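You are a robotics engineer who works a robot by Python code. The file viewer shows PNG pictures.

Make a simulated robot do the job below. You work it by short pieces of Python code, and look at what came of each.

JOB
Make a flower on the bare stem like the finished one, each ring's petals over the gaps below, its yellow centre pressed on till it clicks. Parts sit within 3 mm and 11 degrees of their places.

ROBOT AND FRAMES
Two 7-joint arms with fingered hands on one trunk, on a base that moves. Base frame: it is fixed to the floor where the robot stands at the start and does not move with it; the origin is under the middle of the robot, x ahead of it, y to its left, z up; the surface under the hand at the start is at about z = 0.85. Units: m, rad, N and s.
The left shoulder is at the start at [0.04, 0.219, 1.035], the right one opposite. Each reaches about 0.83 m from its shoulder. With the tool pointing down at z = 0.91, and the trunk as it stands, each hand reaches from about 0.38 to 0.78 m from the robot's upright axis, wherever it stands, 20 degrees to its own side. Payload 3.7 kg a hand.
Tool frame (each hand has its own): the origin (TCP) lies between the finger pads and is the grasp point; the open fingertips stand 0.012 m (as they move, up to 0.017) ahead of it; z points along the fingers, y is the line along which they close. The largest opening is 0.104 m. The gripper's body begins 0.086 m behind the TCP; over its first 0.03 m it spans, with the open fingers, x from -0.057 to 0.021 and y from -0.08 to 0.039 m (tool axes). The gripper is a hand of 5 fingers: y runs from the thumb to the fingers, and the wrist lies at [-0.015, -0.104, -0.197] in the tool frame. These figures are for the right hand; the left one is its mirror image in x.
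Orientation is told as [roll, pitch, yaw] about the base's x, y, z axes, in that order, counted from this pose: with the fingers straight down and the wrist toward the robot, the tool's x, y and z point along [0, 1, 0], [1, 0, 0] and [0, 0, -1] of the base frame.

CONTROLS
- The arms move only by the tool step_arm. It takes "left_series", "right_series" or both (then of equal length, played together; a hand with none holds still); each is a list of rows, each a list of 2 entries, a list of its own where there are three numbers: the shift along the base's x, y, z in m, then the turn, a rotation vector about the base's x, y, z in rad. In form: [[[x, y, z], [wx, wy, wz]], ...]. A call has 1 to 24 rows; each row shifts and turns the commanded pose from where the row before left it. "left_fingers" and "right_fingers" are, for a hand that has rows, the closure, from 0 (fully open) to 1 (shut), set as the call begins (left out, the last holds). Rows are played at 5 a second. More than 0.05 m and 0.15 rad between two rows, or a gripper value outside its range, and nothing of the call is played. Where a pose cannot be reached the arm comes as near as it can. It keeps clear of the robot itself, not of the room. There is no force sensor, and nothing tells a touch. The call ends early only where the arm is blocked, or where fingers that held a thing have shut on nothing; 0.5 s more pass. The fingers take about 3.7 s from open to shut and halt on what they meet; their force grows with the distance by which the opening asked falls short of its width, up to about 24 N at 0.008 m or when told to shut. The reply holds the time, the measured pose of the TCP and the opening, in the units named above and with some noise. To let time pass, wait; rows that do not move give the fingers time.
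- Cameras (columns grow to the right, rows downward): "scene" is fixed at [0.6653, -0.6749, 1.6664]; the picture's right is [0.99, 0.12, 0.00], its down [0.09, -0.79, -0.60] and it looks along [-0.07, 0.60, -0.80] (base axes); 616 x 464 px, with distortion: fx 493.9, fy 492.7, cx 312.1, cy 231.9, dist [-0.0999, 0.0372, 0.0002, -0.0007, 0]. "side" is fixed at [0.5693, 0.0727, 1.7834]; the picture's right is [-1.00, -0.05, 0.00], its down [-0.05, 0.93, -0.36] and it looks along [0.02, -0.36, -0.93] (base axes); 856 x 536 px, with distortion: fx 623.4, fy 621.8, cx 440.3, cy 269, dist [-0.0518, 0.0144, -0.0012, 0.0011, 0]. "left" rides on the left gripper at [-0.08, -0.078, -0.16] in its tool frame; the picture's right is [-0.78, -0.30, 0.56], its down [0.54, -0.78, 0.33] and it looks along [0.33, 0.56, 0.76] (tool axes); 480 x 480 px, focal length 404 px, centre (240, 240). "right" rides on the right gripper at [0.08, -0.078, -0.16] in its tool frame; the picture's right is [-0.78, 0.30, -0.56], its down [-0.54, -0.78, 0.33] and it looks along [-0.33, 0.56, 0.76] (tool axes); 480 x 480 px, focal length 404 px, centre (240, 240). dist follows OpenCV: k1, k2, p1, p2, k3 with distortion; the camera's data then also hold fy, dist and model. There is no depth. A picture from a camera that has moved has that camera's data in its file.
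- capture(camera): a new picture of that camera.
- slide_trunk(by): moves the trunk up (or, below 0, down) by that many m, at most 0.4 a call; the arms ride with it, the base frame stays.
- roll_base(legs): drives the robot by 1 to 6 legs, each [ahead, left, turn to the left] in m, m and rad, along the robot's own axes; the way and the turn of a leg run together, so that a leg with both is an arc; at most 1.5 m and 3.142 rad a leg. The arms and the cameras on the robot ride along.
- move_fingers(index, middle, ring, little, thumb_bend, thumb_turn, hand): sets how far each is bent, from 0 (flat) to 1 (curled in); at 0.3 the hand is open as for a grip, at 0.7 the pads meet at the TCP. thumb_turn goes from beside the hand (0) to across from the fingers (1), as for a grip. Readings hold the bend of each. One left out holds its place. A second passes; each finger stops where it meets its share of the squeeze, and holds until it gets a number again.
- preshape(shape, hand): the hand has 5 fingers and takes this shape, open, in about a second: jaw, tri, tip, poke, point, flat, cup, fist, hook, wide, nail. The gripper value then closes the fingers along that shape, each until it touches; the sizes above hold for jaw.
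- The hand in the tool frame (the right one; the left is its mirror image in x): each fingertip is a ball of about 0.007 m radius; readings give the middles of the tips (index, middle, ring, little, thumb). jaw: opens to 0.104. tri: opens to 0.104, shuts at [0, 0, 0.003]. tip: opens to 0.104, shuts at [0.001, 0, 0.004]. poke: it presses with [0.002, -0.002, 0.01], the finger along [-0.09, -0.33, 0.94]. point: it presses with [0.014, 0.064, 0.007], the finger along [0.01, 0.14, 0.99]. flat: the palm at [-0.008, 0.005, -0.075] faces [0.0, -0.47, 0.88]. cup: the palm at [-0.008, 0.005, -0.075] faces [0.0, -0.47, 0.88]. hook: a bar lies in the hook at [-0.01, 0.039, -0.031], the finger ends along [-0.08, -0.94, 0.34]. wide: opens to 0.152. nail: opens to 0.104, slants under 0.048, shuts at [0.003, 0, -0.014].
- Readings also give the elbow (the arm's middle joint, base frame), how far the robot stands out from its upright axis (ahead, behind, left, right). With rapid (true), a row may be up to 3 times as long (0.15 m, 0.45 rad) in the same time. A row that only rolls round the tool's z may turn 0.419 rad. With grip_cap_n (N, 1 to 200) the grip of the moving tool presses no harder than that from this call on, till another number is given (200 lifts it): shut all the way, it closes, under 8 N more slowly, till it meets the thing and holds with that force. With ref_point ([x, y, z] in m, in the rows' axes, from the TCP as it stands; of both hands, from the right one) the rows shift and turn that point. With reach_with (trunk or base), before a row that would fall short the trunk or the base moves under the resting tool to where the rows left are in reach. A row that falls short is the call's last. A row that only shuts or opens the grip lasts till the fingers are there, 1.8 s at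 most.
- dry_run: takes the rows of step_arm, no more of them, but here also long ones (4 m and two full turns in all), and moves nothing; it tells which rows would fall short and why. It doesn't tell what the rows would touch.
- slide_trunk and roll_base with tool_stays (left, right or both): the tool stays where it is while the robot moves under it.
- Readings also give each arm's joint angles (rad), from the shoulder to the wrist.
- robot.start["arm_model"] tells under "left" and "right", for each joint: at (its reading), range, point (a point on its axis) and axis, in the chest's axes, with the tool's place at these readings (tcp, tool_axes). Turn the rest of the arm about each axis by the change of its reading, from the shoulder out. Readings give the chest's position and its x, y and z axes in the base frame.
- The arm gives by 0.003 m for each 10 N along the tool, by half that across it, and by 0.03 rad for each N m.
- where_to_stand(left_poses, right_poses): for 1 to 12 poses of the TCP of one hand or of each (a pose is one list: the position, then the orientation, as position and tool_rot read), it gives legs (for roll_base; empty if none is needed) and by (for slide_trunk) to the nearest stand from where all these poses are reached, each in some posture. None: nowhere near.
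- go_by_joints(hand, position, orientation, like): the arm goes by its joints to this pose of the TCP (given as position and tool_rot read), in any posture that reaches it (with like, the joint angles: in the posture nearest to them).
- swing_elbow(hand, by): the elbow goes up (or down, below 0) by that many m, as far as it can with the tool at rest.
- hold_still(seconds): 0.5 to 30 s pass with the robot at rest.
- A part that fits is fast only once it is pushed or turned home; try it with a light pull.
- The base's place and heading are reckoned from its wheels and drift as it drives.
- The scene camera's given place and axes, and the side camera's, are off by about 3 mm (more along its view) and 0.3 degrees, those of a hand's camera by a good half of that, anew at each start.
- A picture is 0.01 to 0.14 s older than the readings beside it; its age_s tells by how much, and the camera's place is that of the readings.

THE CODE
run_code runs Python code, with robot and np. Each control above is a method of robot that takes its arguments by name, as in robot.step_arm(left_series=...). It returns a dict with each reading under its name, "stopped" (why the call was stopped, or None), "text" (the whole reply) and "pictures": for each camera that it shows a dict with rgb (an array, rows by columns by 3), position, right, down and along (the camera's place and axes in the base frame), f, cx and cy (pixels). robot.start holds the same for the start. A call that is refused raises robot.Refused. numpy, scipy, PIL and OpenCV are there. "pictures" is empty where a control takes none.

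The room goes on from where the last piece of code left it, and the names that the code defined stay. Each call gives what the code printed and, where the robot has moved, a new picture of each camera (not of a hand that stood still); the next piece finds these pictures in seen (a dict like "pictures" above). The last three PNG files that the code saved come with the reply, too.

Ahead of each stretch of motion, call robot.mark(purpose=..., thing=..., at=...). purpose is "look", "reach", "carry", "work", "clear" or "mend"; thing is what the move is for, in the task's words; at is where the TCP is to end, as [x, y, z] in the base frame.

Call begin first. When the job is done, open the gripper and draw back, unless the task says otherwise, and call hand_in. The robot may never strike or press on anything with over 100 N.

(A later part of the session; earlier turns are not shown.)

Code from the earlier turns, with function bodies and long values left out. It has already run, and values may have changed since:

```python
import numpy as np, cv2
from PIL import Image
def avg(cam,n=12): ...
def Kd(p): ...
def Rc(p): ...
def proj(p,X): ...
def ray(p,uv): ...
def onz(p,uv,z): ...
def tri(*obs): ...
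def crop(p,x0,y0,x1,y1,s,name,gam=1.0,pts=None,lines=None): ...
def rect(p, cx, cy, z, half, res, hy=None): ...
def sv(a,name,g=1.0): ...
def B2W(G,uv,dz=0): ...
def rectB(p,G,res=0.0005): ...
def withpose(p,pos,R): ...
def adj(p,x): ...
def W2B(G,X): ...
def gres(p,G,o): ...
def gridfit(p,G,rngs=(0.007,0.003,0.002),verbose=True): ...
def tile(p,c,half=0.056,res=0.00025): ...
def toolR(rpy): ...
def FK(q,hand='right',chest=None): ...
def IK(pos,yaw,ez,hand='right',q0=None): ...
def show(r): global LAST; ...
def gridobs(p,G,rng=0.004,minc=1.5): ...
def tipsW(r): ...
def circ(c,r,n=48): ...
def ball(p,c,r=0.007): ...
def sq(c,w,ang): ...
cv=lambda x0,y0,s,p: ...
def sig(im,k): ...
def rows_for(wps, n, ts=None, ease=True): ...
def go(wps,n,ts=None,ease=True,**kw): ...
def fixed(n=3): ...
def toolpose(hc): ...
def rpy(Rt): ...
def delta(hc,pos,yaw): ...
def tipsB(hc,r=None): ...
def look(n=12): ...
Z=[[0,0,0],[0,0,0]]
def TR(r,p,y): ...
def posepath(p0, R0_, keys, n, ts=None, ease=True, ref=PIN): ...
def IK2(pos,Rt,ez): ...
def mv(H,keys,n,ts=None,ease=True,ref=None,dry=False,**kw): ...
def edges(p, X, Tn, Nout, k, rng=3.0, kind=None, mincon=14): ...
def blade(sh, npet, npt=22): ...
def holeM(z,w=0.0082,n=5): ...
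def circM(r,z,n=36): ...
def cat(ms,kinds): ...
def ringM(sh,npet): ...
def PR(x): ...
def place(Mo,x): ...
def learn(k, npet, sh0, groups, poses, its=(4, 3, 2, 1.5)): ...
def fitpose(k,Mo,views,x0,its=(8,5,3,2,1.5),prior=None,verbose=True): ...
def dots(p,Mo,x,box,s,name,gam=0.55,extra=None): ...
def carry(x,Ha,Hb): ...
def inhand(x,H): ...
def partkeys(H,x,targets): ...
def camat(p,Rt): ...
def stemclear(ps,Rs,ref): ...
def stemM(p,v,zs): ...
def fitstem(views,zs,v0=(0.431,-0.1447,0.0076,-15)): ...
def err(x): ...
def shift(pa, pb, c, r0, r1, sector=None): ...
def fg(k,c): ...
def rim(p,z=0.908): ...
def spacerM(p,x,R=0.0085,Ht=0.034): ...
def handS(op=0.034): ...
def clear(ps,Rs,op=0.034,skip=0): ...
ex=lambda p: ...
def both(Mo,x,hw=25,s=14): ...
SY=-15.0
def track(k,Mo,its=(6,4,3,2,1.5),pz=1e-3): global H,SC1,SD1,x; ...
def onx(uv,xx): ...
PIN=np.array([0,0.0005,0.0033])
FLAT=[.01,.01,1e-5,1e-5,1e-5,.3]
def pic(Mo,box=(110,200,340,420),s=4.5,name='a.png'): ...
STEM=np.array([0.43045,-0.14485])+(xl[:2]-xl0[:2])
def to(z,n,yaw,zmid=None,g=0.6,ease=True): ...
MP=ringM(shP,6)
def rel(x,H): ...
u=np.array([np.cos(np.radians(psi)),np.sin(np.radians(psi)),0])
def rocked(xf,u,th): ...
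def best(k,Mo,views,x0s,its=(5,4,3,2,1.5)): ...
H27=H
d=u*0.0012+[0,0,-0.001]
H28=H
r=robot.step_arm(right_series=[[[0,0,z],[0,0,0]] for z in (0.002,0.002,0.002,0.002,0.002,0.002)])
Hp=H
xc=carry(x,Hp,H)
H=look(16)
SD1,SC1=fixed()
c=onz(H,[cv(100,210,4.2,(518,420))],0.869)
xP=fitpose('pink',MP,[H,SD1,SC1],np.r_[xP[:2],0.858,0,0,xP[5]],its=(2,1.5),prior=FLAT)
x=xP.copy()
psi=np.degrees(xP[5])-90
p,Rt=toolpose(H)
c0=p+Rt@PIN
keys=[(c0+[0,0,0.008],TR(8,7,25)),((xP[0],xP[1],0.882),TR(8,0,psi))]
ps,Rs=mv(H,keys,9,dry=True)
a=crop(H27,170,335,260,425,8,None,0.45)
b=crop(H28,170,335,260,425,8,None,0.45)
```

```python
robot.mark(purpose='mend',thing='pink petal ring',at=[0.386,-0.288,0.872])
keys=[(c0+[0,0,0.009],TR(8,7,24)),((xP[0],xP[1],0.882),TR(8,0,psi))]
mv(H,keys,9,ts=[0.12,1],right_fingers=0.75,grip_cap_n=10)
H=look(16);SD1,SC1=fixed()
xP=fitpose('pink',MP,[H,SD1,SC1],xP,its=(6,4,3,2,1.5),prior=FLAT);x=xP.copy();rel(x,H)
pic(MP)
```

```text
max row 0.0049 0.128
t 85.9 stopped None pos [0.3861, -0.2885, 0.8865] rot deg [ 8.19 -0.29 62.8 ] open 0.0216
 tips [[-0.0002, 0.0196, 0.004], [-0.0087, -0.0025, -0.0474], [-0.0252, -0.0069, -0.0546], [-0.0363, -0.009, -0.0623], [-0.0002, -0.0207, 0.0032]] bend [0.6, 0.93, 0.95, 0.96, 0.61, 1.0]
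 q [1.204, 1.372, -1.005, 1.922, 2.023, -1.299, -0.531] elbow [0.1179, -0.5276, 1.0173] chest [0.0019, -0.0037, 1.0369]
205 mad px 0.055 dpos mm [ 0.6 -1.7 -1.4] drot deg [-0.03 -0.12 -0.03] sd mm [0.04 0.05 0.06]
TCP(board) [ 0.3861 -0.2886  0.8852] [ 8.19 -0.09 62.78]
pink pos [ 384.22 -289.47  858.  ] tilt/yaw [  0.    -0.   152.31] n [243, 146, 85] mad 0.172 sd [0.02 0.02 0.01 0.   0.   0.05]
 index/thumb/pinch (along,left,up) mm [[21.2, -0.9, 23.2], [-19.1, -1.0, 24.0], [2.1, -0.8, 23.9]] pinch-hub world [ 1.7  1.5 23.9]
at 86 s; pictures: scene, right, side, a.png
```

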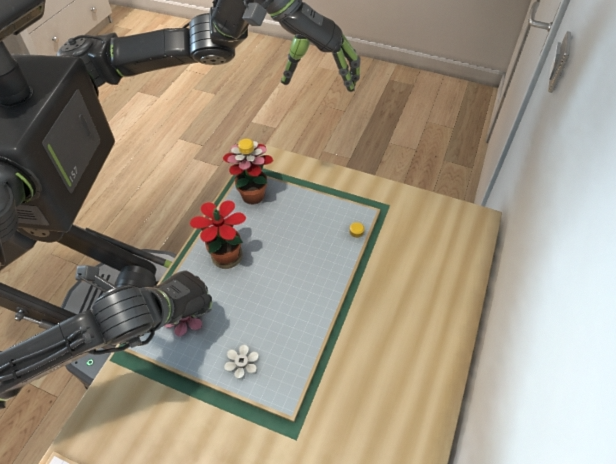

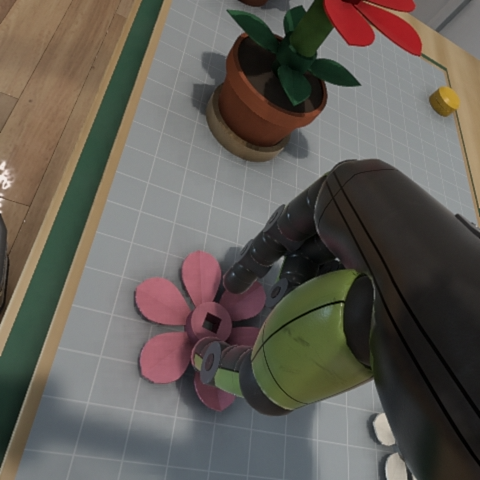

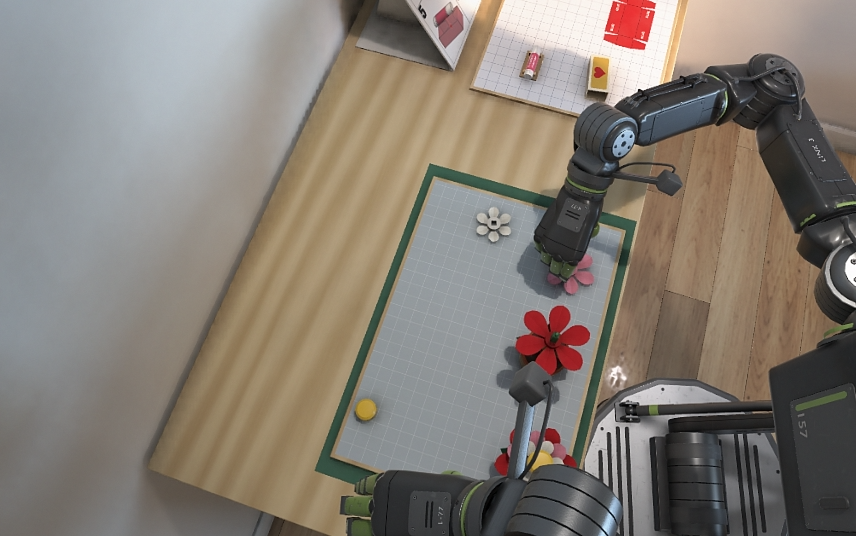

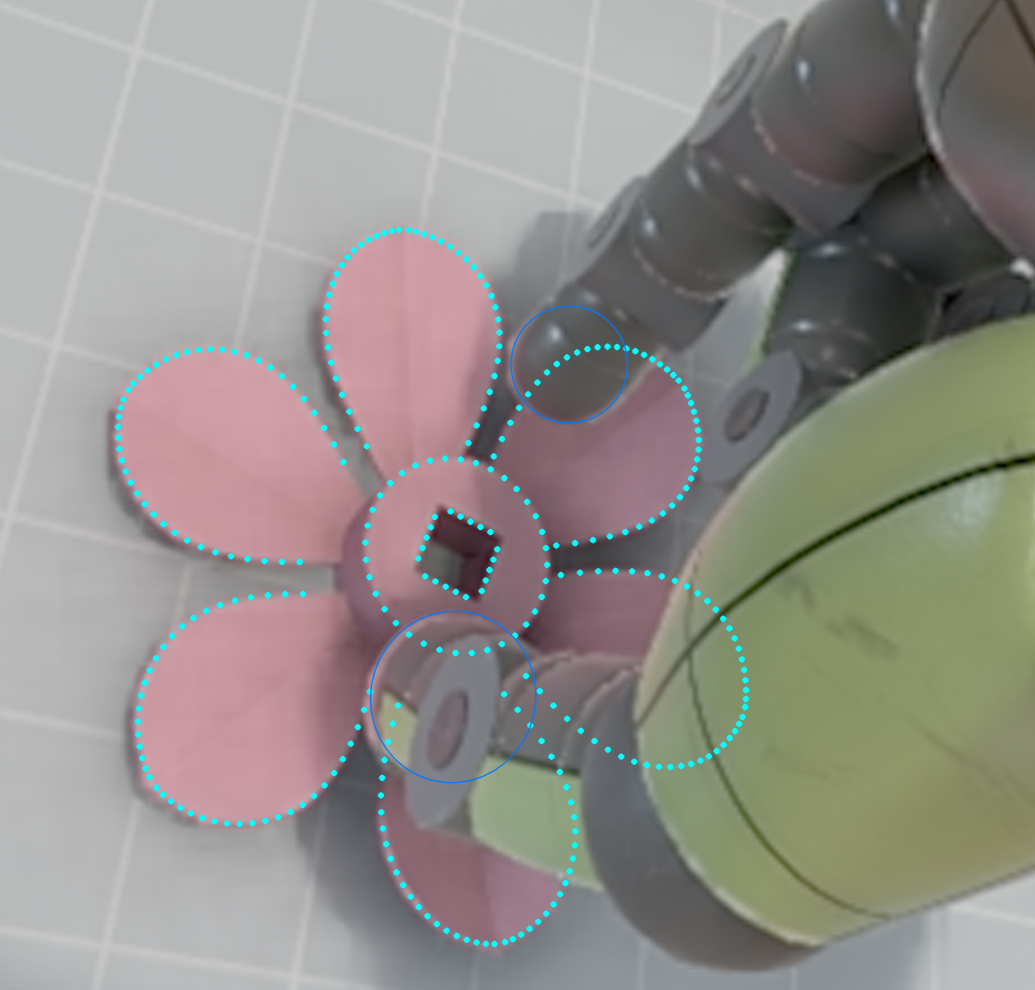

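```python
H29=H
r=go([[-0.0014,-0.0011,-0.004,0,0,-0.005],[-0.0014,-0.0011,-0.0138,0,0,-0.005]],4)
H=look(16);SD1,SC1=fixed();x=fitpose('pink',MP,[H,SD1,SC1],xP,its=(4,3,2,1.5));rel(x,H)
pic(MP)
```

```text
t 87.2 stopped None pos [0.3845, -0.2898, 0.8758] rot deg [ 8.25 -0.17 62.62] open 0.0228
 tips [[-0.0002, 0.0196, 0.004], [-0.0087, -0.0025, -0.0474], [-0.0252, -0.0069, -0.0546], [-0.0363, -0.009, -0.0623], [-0.0008, -0.0201, 0.003]] bend [0.6, 0.93, 0.95, 0.96, 0.61, 1.0]
 q [1.176, 1.388, -1.014, 1.93, 2.018, -1.267, -0.553] elbow [0.1133, -0.525, 1.0151] chest [0.0013, -0.0034, 1.037]
223 mad px 0.052 dpos mm [ 1.5 -1.1 -2. ] drot deg [-0.09 -0.05 -0.08] sd mm [0.03 0.04 0.05]
TCP(board) [ 0.384  -0.2909  0.8742] [ 8.06 -0.09 62.64]
pink pos [ 384.23 -289.49  858.46] tilt/yaw [  1.86  -1.01 151.88] n [207, 131, 71] mad 0.201 sd [0.04 0.03 0.07 0.14 0.16 0.06]
 index/thumb/pinch (along,left,up) mm [[18.7, -0.1, 11.1], [-21.0, -0.8, 13.4], [-0.4, 0.0, 12.5]] pinch-hub world [-0.4 -0.7 12.5]
at 87 s; pictures: scene, right, side, a.png
```

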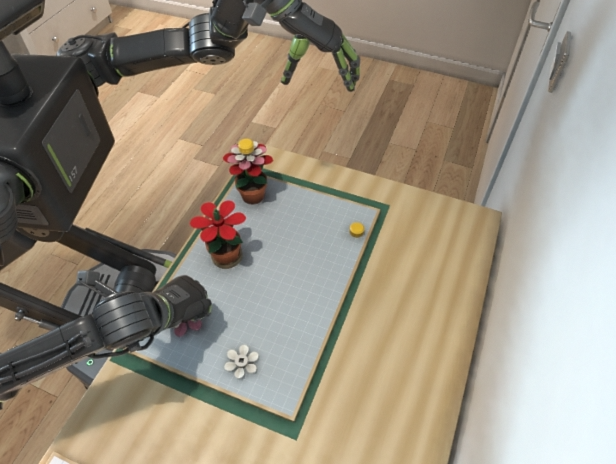

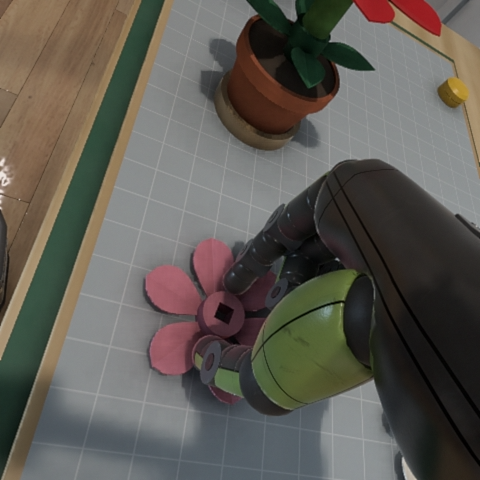

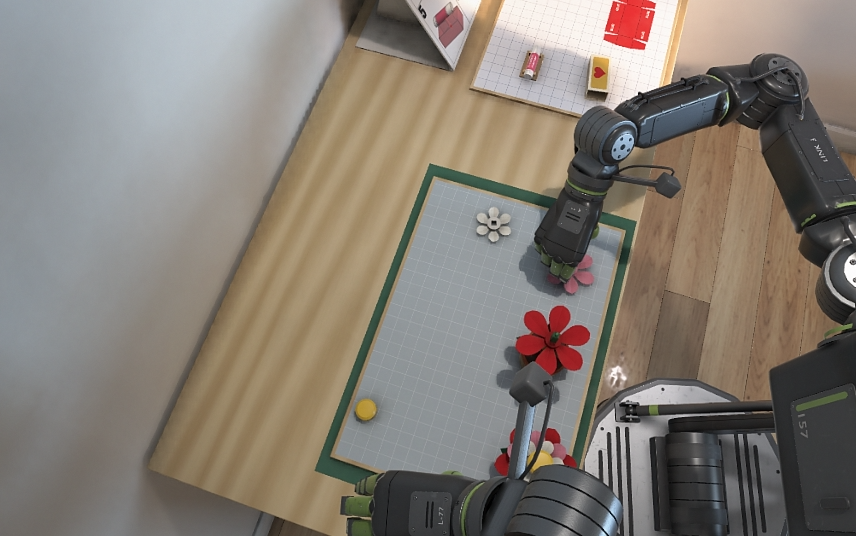

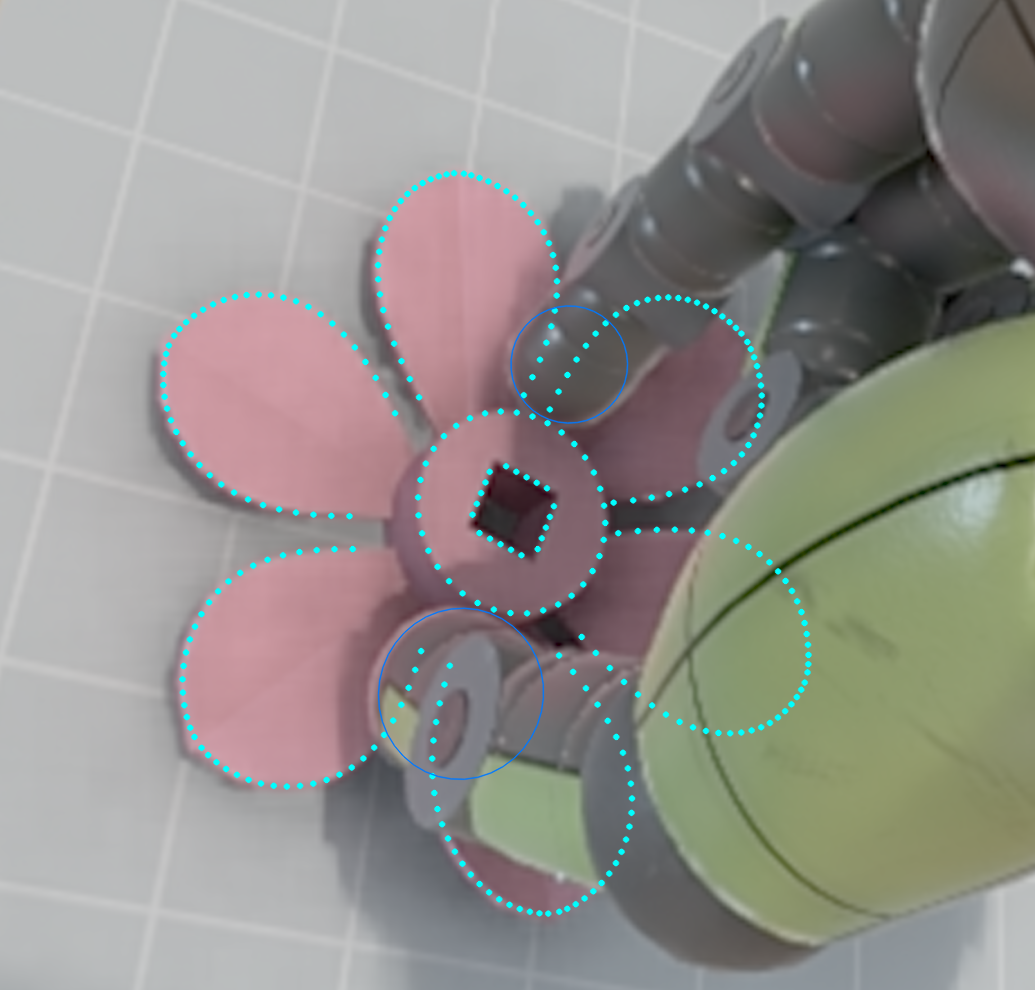

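```python
H30=H
r=robot.step_arm(right_series=[[[0.0002,0.0005,-0.0008],[0,0,0]],[[0,0,-0.0008],[0,0,0]],[[0,0,-0.0006],[0,0,0]],Z,Z],right_fingers=1.0,grip_cap_n=6);show(r)
H=look(16);SD1,SC1=fixed();x=fitpose('pink',MP,[H,SD1,SC1],x,its=(6,4,3,2,1.5));rel(x,H);inhand(x,H)
pic(MP);crop(H,185,255,285,385,8,'b.png',0.45);
```

```text
t 89.2 stopped None pos [0.3854, -0.2879, 0.8735] rot deg [ 8.14 -0.17 62.62] open 0.0179
 tips [[0.0007, 0.0156, 0.0038], [-0.0072, -0.0031, -0.0579], [-0.025, -0.006, -0.0653], [-0.0365, -0.0059, -0.07], [0.0008, -0.0161, 0.0037]] bend [0.63, 1.0, 1.0, 1.0, 0.63, 1.0]
 q [1.173, 1.384, -1.016, 1.93, 2.014, -1.262, -0.553] elbow [0.1171, -0.528, 1.0157] chest [0.0012, -0.0032, 1.037]
220 mad px 0.056 dpos mm [ 1.  -2.9 -1.7] drot deg [ 0.03 -0.08 -0.06] sd mm [0.03 0.04 0.05]
TCP(board) [ 0.3845 -0.2898  0.8726] [ 8.05 -0.11 62.63]
pink pos [ 384.41 -289.71  858.32] tilt/yaw [  0.53  -0.93 150.64] n [215, 134, 72] mad 0.212 sd [0.03 0.03 0.07 0.14 0.15 0.06]
 index/thumb/pinch (along,left,up) mm [[15.8, 1.0, 10.4], [-15.9, 1.1, 11.0], [0.7, 0.2, 11.0]] pinch-hub world [-0.1  0.6 11. ]
 in hand: pos [-1.86 -0.02 14.16] axis [ 0.15  -0.014 -0.989] x [0.988 0.035 0.15 ]
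at 89 s; pictures: scene, right, side, a.png, b.png
```

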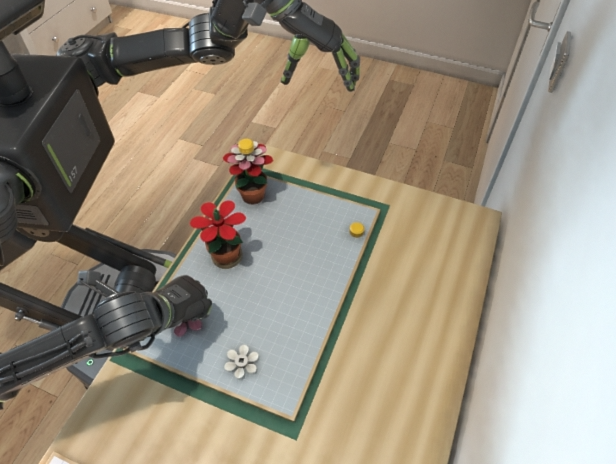

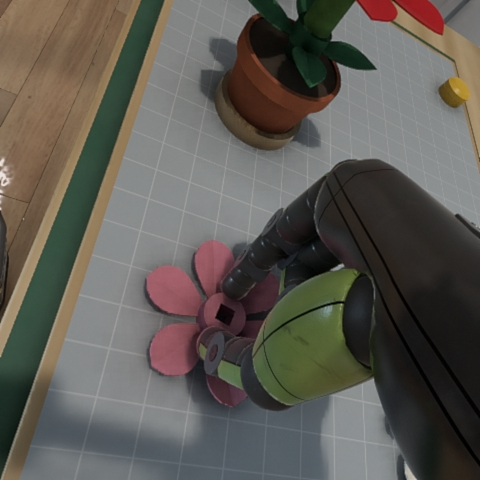

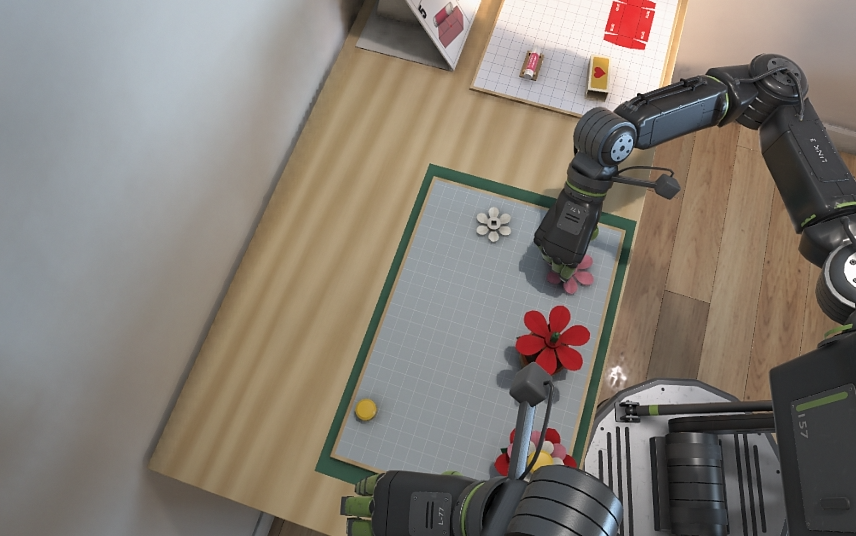

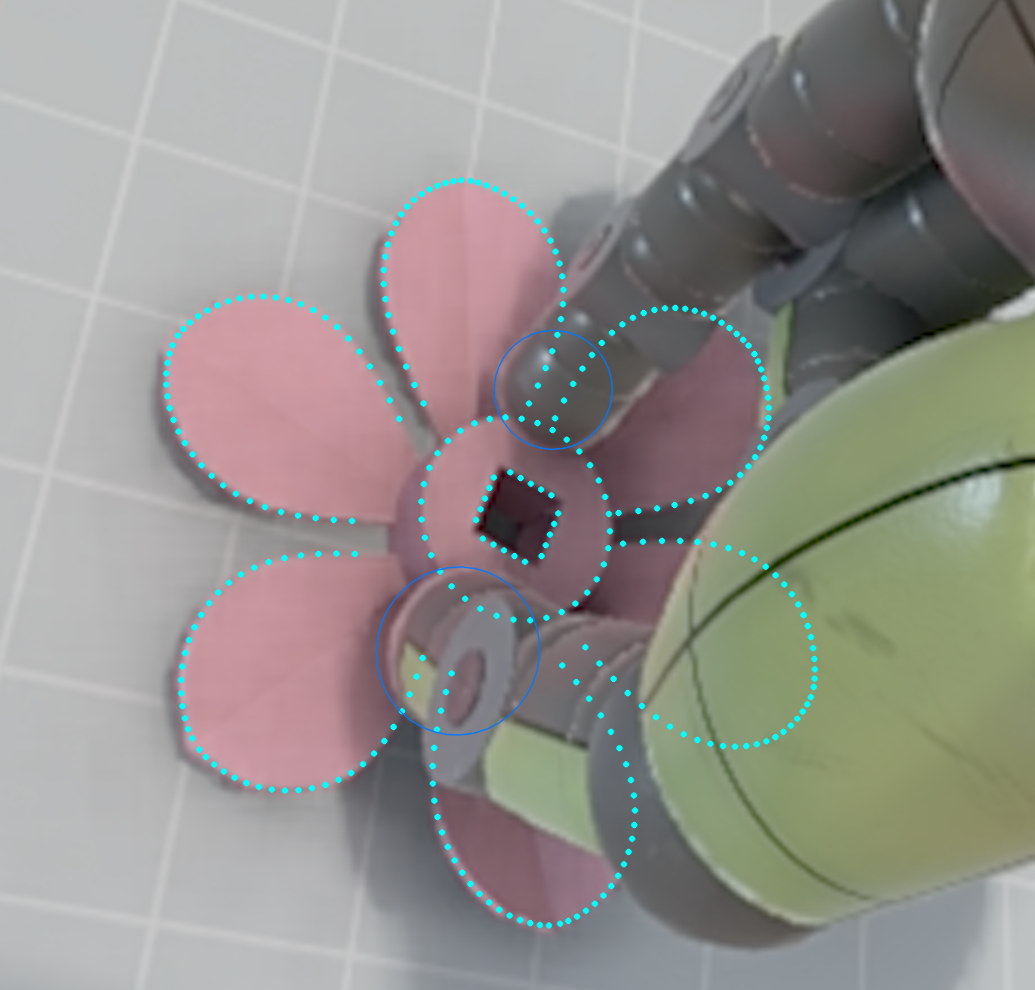

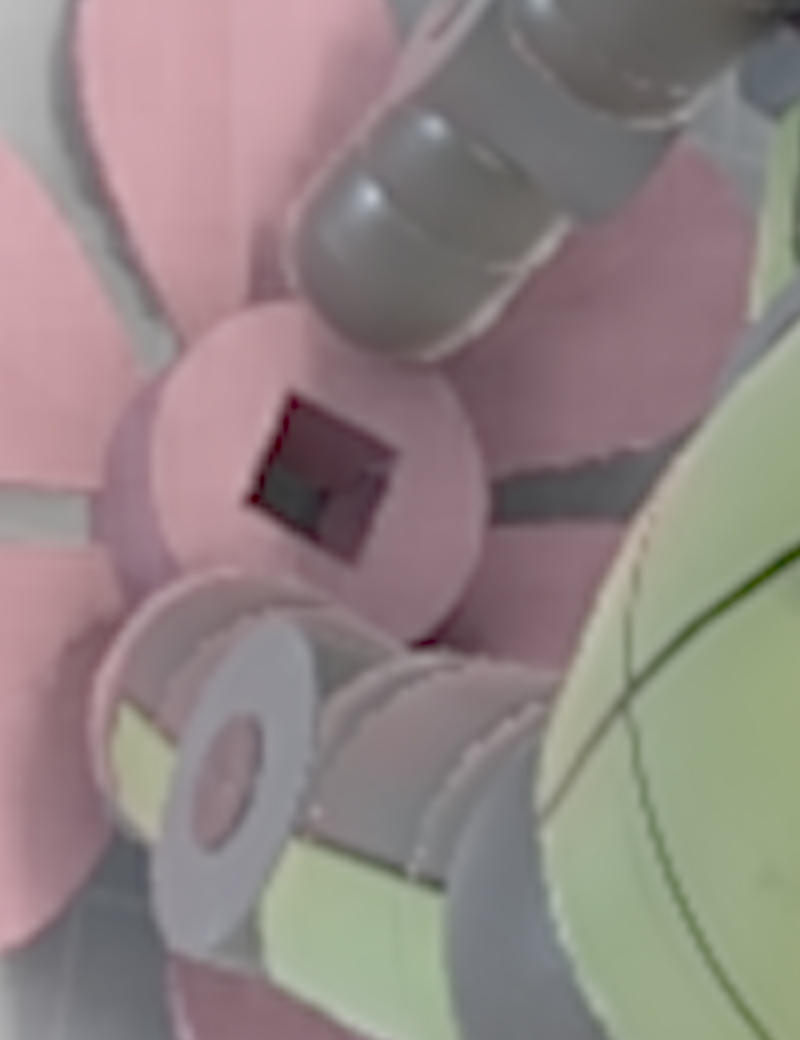

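```python
H31=H;x31=x.copy()
robot.mark(purpose='carry',thing='pink petal ring',at=[0.431,-0.145,0.991])
r=robot.step_arm(right_series=[[[0,0,z],[0,0,0]] for z in (0.002,0.002,0.002,0.002,0.002,0.002)]);show(r)
Hp=H;H=look(16);SD1,SC1=fixed()
xc=carry(x,Hp,H)
x=best('pink',MP,[H,SD1,SC1],[xc,xP]);rel(x,H);inhand(x,H)
pic(MP);crop(H,185,255,285,385,8,'b.png',0.45);
```

```text
t 90.7 stopped None pos [0.3848, -0.2896, 0.8824] rot deg [ 8.31 -0.17 62.62] open 0.016
 tips [[0.0016, 0.0117, 0.0025], [-0.0082, -0.0015, -0.0574], [-0.0254, -0.0036, -0.0652], [-0.0369, -0.0064, -0.0713], [-0.0001, -0.0123, 0.0018]] bend [0.67, 1.0, 1.0, 1.0, 0.65, 1.0]
 q [1.189, 1.379, -1.004, 1.925, 2.021, -1.288, -0.538] elbow [0.1145, -0.5253, 1.0191] chest [0.0017, -0.0037, 1.0369]
215 mad px 0.055 dpos mm [ 1.8 -3.1 -1.5] drot deg [-0.02 -0.04  0.11] sd mm [0.03 0.04 0.05]
TCP(board) [ 0.3849 -0.2901  0.881 ] [ 8.170e+00 -3.000e-02  6.266e+01]
[158, 158]
pink pos [ 383.93 -290.82  864.56] tilt/yaw [ 12.39  -6.67 151.9 ] n [206, 124, 81] mad 0.205 sd [0.03 0.03 0.06 0.14 0.16 0.06]
 index/thumb/pinch (along,left,up) mm [[15.9, 1.3, 10.7], [-7.3, -0.4, 16.9], [4.7, -0.1, 12.4]] pinch-hub world [ 0.8  1.4 13.2]
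 in hand: pos [-1.8  -1.1  16.33] axis [ 0.142 -0.243 -0.96 ] x [0.99  0.013 0.143]
at 91 s; pictures: scene, right, side, a.png, b.png
```

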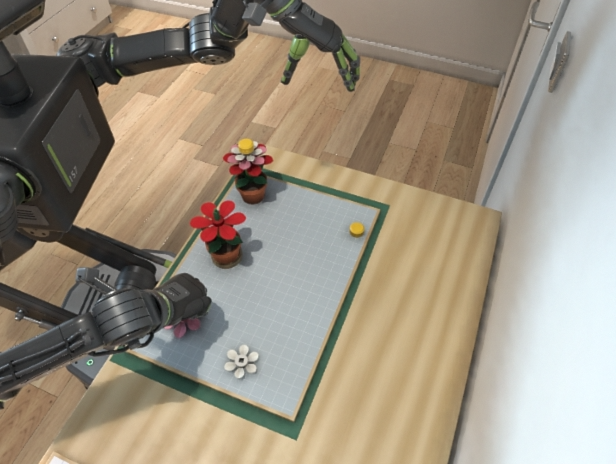

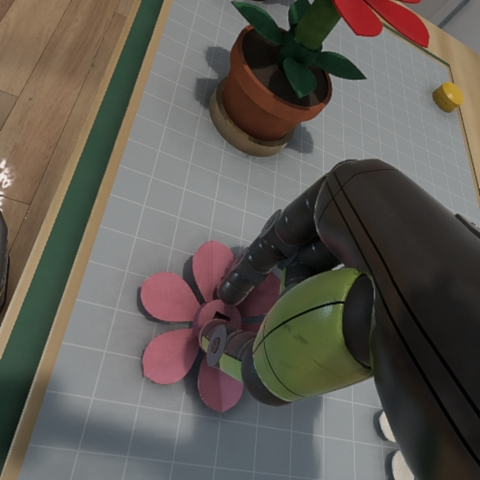

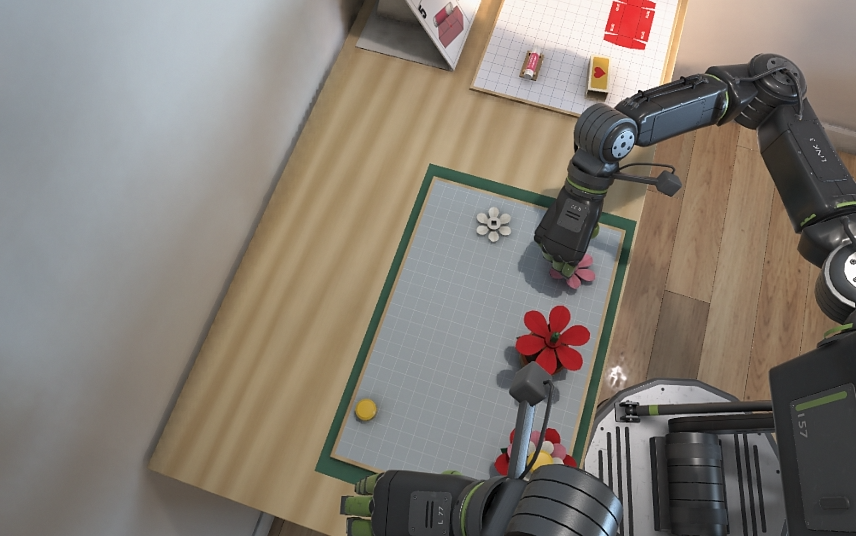

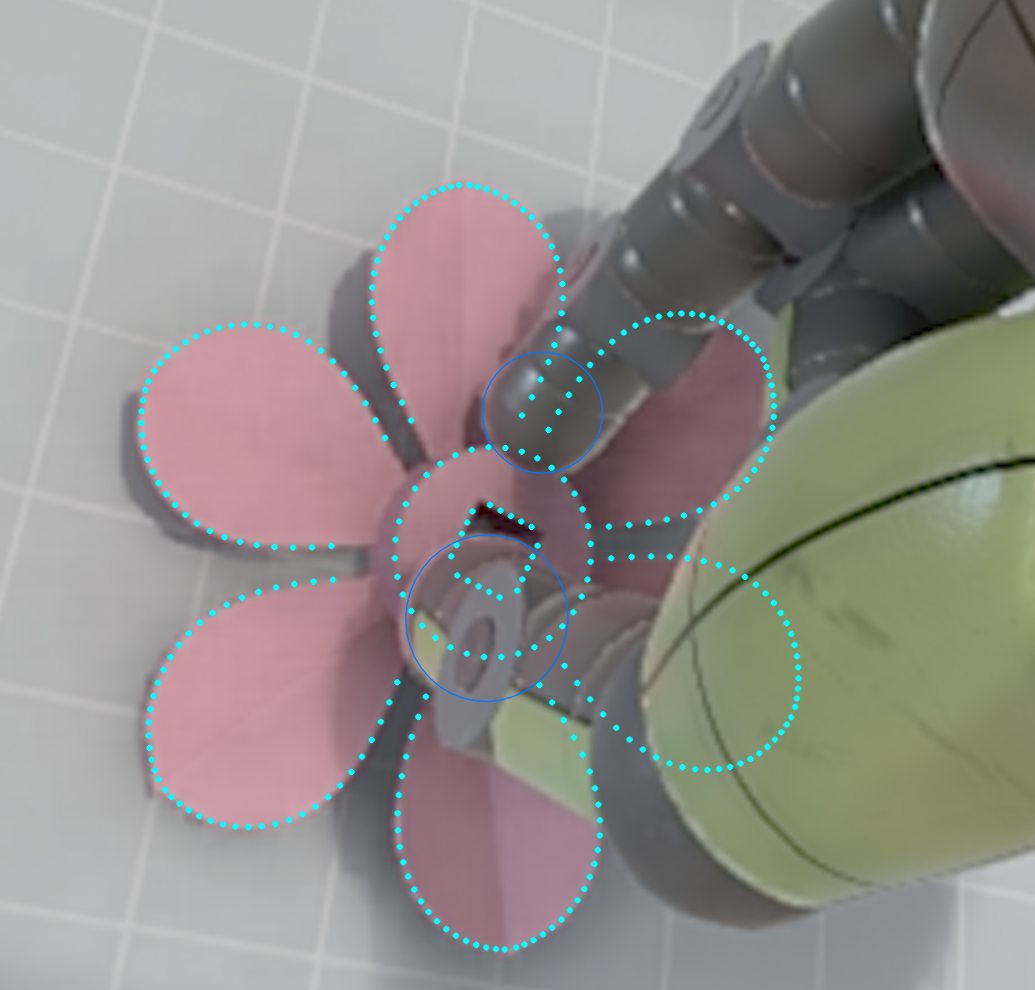

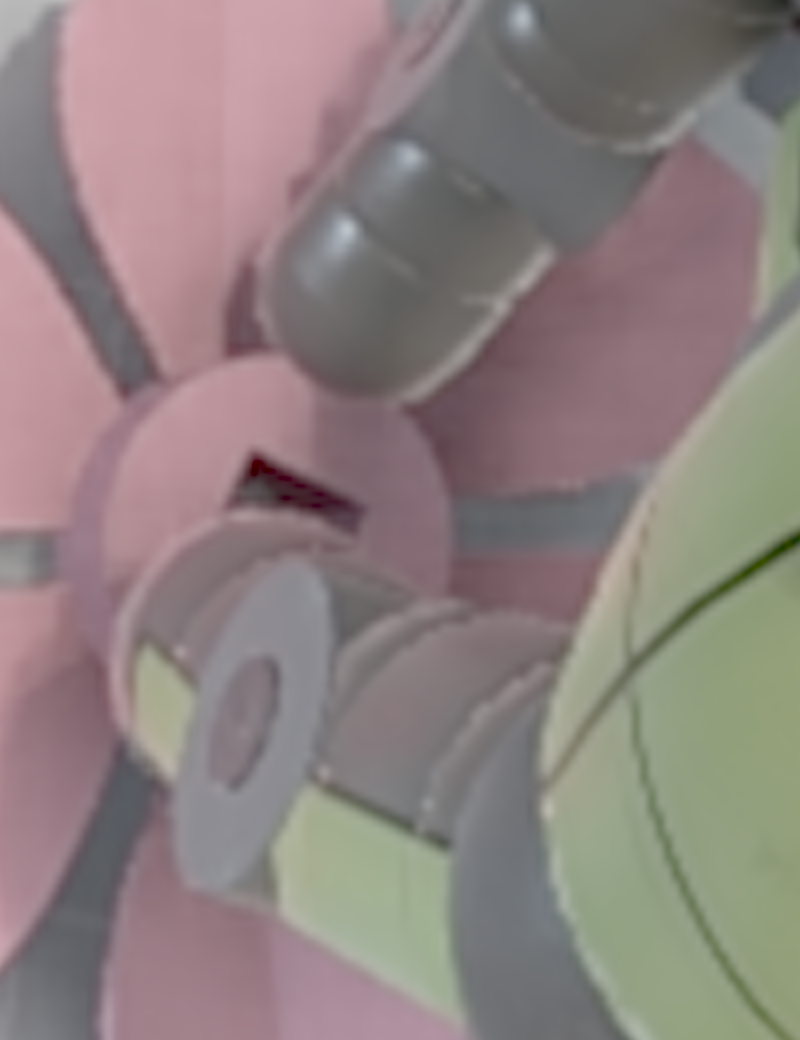

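```python
H32=H;x32=x.copy()
keys,ref=partkeys(H,x,[(x[0]+0.001,x[1]+0.003,0.880,155)])
mv(H,keys,7,ref=ref)
Hp=H;H=look(16);SD1,SC1=fixed()
xc=carry(x,Hp,H)
x=best('pink',MP,[H,SD1,SC1],[xc,xP]);rel(x,H);inhand(x,H)
pic(MP)
keys,ref=partkeys(H,x,[(0.39,-0.275,0.95,158),(0.405,-0.22,1.012,162),(0.422,-0.17,1.02,164),(STEM[0],STEM[1],1.012,SY+180)])
p,Rt=toolpose(H);rows,ps,Rs=posepath(p,Rt,keys,14,ref=ref);clear(ps,Rs,0.012);stemclear(ps,Rs,ref)
print(robot.dry_run(right_series=rows)['text'])
```

```text
max row 0.0034 0.053
t 92.6 stopped None pos [0.3876, -0.2835, 0.8982] rot deg [ 8.02 13.75 65.6 ] open 0.016
 tips [[0.0016, 0.0117, 0.0025], [-0.0082, -0.0015, -0.0574], [-0.0254, -0.0036, -0.0652], [-0.0369, -0.0064, -0.0713], [-0.0001, -0.0123, 0.0018]] bend [0.67, 1.0, 1.0, 1.0, 0.65, 1.0]
 q [1.333, 1.185, -1.025, 1.881, 1.868, -1.587, -0.358] elbow [0.176, -0.5058, 1.0151] chest [0.0021, -0.0035, 1.0369]
144 mad px 0.031 dpos mm [ 0.7 -2.3 -0.9] drot deg [-0.02 -0.09  0.05] sd mm [0.06 0.08 0.05]
TCP(board) [ 0.3874 -0.2842  0.8962] [ 8.14 13.85 65.67]
[149, 56]
pink pos [ 384.71 -288.52  880.81] tilt/yaw [  0.41  -0.57 154.78] n [200, 105, 140] mad 0.216 sd [0.03 0.03 0.07 0.15 0.17 0.05]
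 index/thumb/pinch (along,left,up) mm [[16.0, 1.2, 10.3], [-7.1, -0.6, 16.7], [4.9, -0.3, 12.1]] pinch-hub world [ 2.1  4.3 12.1]
 in hand: pos [-1.64 -1.22 16.1 ] axis [ 0.143 -0.25  -0.958] x [0.989 0.016 0.144]
max row 0.0274 0.021
   stem index step 28 gap 0.01
   leaves iPIP step 17 gap 0.046
   spacer index step 14 gap 0.049
   red iPIP step 5 gap 0.028
 part dist/z [(0.15, 0.881), (0.15, 0.886), (0.149, 0.897), (0.147, 0.912), (0.143, 0.93), (0.136, 0.949), (0.126, 0.97), (0.109, 0.991), (0.089, 1.008), (0.069, 1.015), (0.047, 1.019), (0.028, 1.02), (0.014, 1.018), (0.005, 1.014), (0.0, 1.012)]
every row is in reach
right fingertips at the last pose, as now bent (base frame): [[0.434, -0.128, 1.023], [0.452, -0.131, 1.084], [0.469, -0.136, 1.089], [0.481, -0.14, 1.093], [0.428, -0.15, 1.03]]
at 93 s; pictures: scene, right, side, a.png
```

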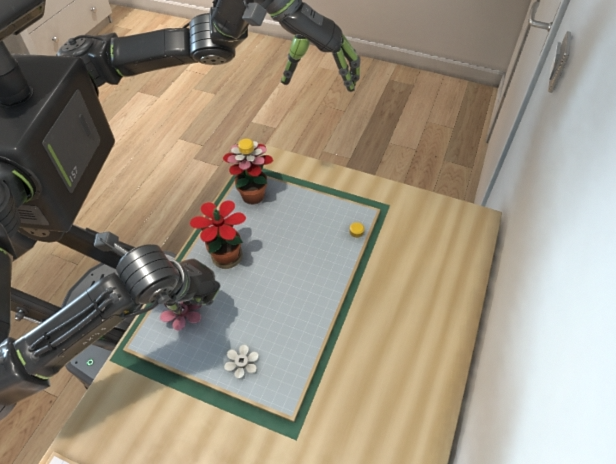

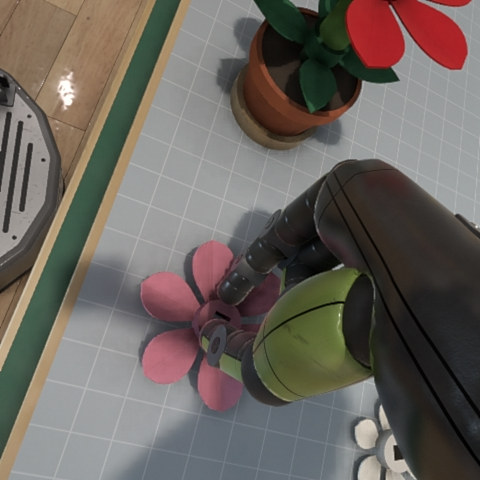

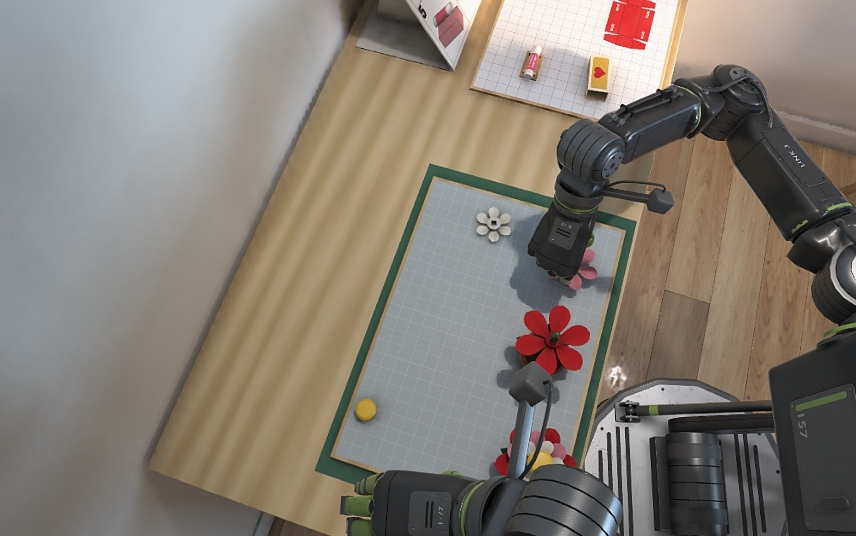

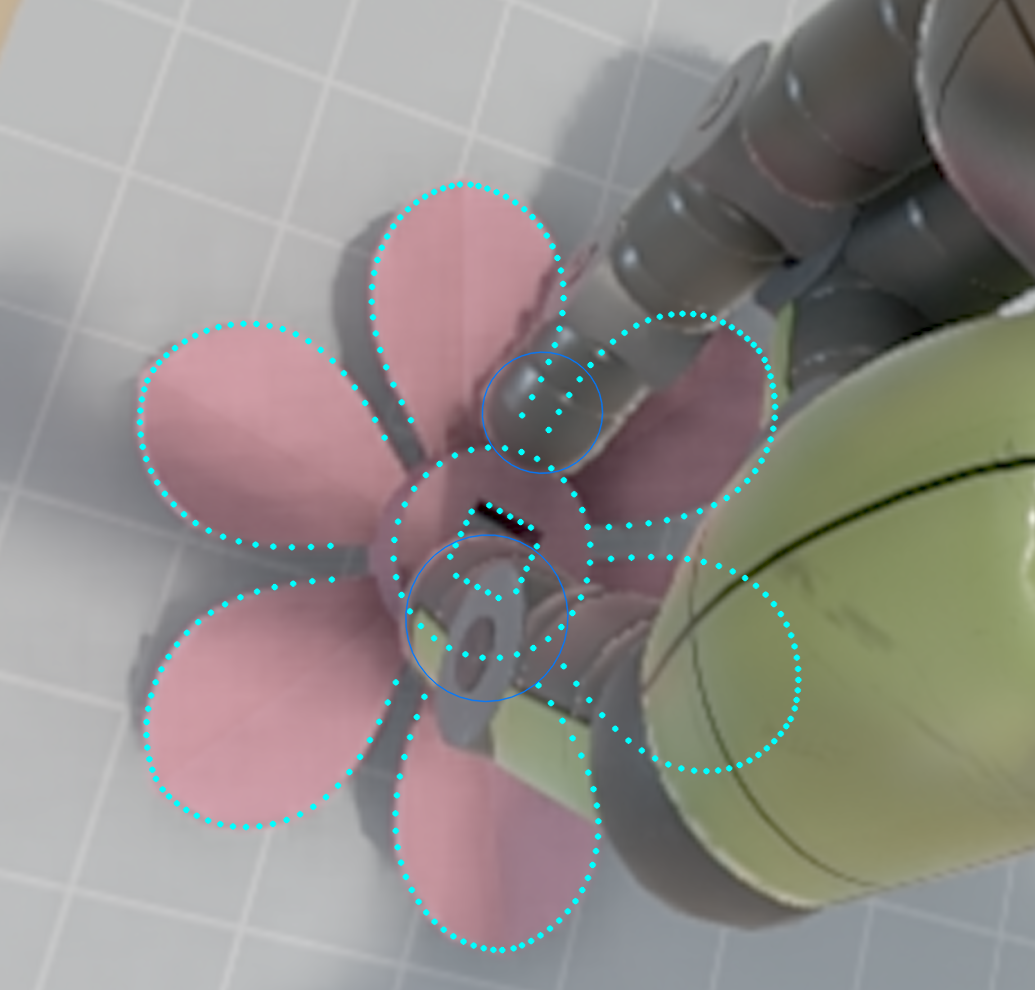

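```python
robot.mark(purpose='carry',thing='pink petal ring',at=[float(STEM[0]),float(STEM[1]),1.026])
r=robot.step_arm(right_series=rows);show(r)
track('pink',MP);rel(x,H);pic(MP);both(MP,x,hw=40,s=9)
```

```text
t 95.9 stopped None pos [0.433, -0.139, 1.0277] rot deg [ 8.25 14.5  75.86] open 0.016
 tips [[0.0016, 0.0117, 0.0025], [-0.0084, -0.0017, -0.0585], [-0.0248, -0.0043, -0.0652], [-0.0369, -0.0064, -0.0713], [-0.0001, -0.0123, 0.0018]] bend [0.67, 1.0, 1.0, 1.0, 0.65, 1.0]
 q [1.74, 0.635, -1.126, 1.529, 1.953, -1.775, -0.204] elbow [0.3008, -0.3916, 1.0882] chest [0.0025, -0.0011, 1.0356]
131 mad px 0.028 dpos mm [-0.4 -1.4 -1.8] drot deg [-0.15 -0.14 -0.  ] sd mm [0.23 0.32 0.13]
TCP(board) [ 0.4322 -0.1405  1.0277] [ 8.24 14.61 75.83]
pink pos [ 429.58 -145.31 1013.45] tilt/yaw [ -0.85   1.6  164.21] n [209] mad 0.168 sd [0.05 0.03 0.1  0.15 0.2  0.05]
pink pos [ 430.02 -145.2  1012.21] tilt/yaw [ -0.57   0.86 164.28] n [210, 64, 192] mad 0.28 sd [0.03 0.03 0.07 0.17 0.15 0.05]
 in hand: pos [-1.37 -1.01 16.2 ] axis [ 0.127 -0.239 -0.963] x [0.992 0.023 0.125]
 off stem mm [-0.07 -0.09] z 1012.2 tilt [-0.57  0.86] yaw err -0.72
 index/thumb/pinch (along,left,up) mm [[15.7, 1.1, 10.5], [-7.5, -0.6, 16.7], [4.6, -0.3, 12.2]] pinch-hub world [ 1.6  4.5 12.2]
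at 96 s; pictures: scene, right, side, a.png, b.png
```

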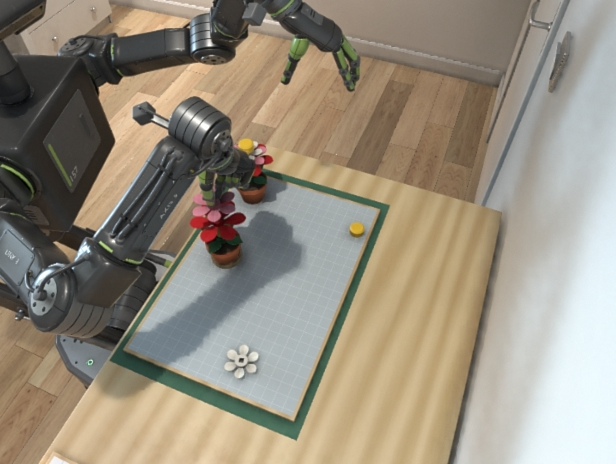

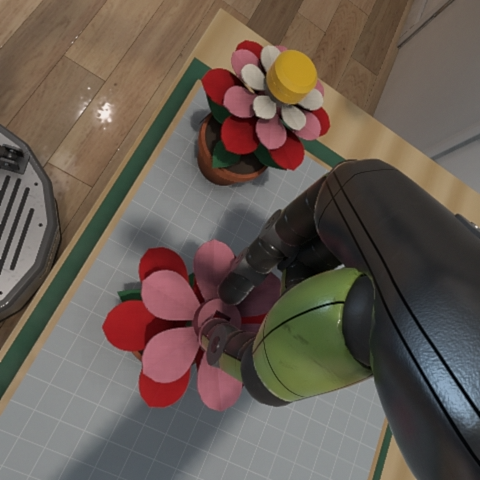

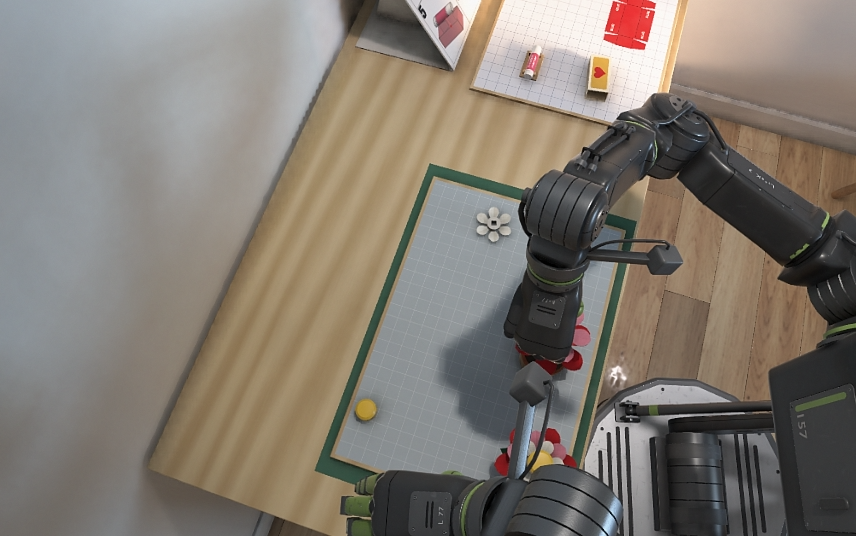

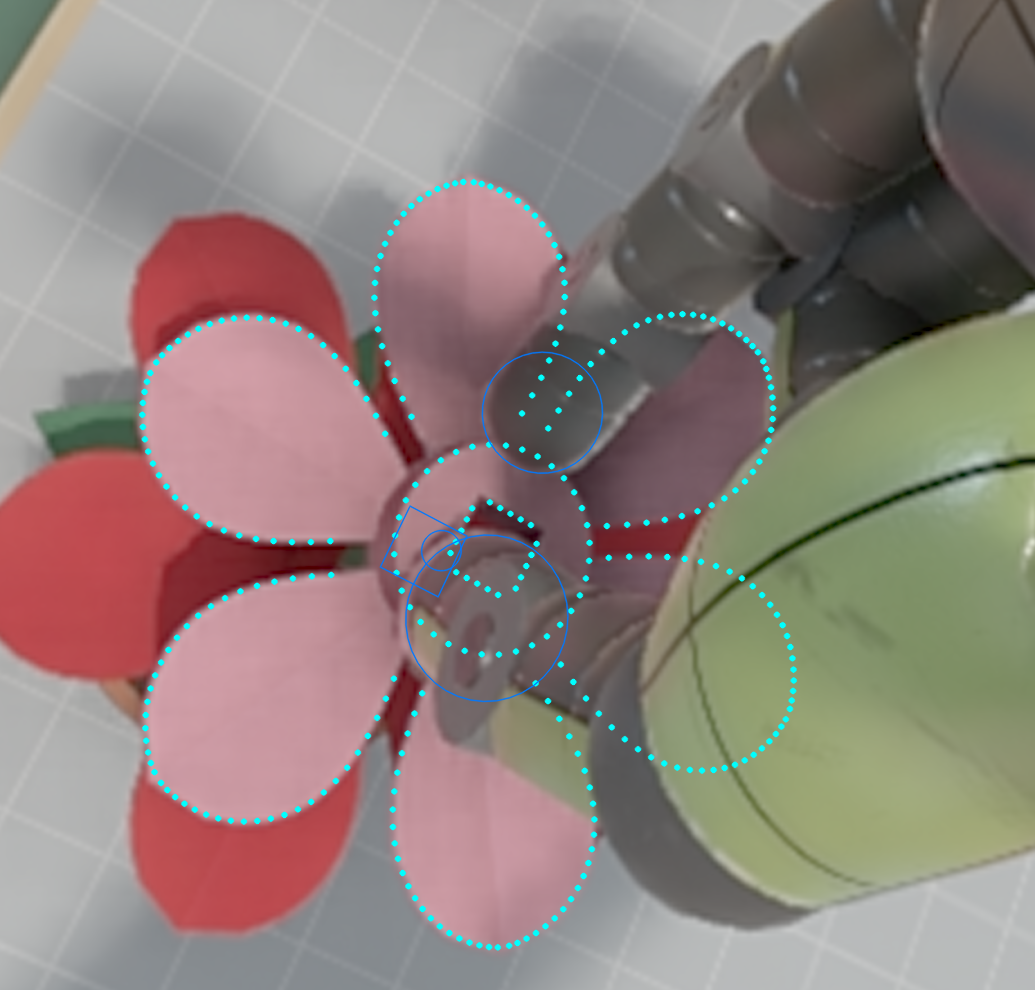

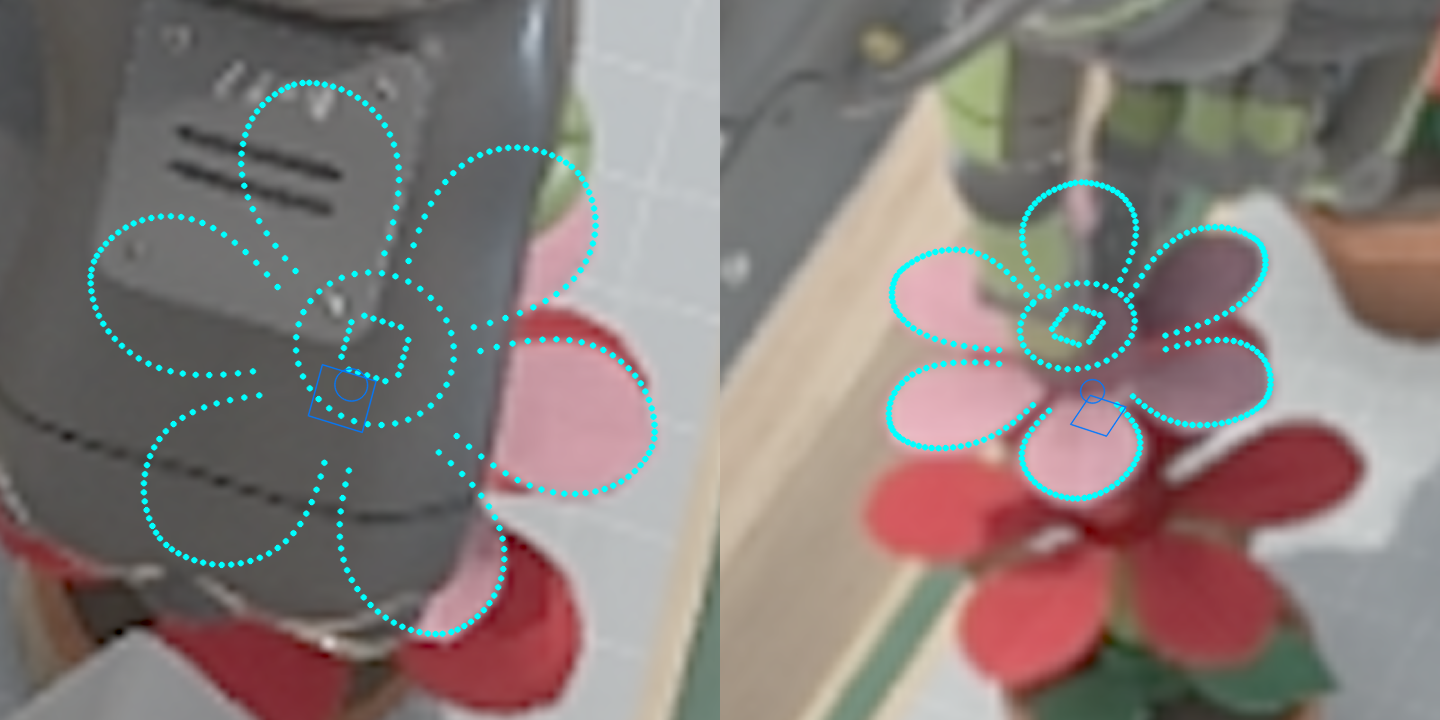

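```python
robot.mark(purpose='carry',thing='pink petal ring',at=[0.433,-0.139,1.008])
to(0.9995,5,SY+180)
track('pink',MP);rel(x,H);pic(MP);both(MP,x,hw=40,s=9)
```

```text
max row 0.0037 0.004
t 97.2 stopped None pos [0.4348, -0.139, 1.0158] rot deg [ 8.08 13.75 76.15] open 0.016
 tips [[0.0016, 0.0117, 0.0025], [-0.0084, -0.0017, -0.0585], [-0.0248, -0.0043, -0.0652], [-0.0369, -0.0064, -0.0713], [-0.0001, -0.0123, 0.0018]] bend [0.67, 1.0, 1.0, 1.0, 0.65, 1.0]
 q [1.709, 0.651, -1.124, 1.555, 1.941, -1.747, -0.218] elbow [0.3003, -0.3991, 1.0798] chest [0.0025, -0.0011, 1.0356]
126 mad px 0.028 dpos mm [ 0.4 -2.1 -1.2] drot deg [ 0.08 -0.07 -0.04] sd mm [0.22 0.3  0.13]
TCP(board) [ 0.4335 -0.14    1.015 ] [ 8.09 13.86 76.25]
pink pos [ 431.08 -144.64 1000.61] tilt/yaw [ -0.24   1.27 164.68] n [210] mad 0.159 sd [0.05 0.03 0.1  0.16 0.2  0.05]
pink pos [ 431.49 -144.5   999.41] tilt/yaw [3.0000e-02 6.4000e-01 1.6461e+02] n [212, 65, 194] mad 0.264 sd [0.03 0.03 0.08 0.17 0.16 0.05]
 in hand: pos [-1.38 -0.97 16.26] axis [ 0.126 -0.237 -0.963] x [0.992 0.025 0.123]
 off stem mm [1.41 0.61] z 999.4 tilt [0.03 0.64] yaw err -0.39
 index/thumb/pinch (along,left,up) mm [[15.6, 1.2, 10.6], [-7.6, -0.6, 16.8], [4.5, -0.3, 12.3]] pinch-hub world [ 1.5  4.3 12.3]
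at 97 s; pictures: scene, right, side, a.png, b.png
```

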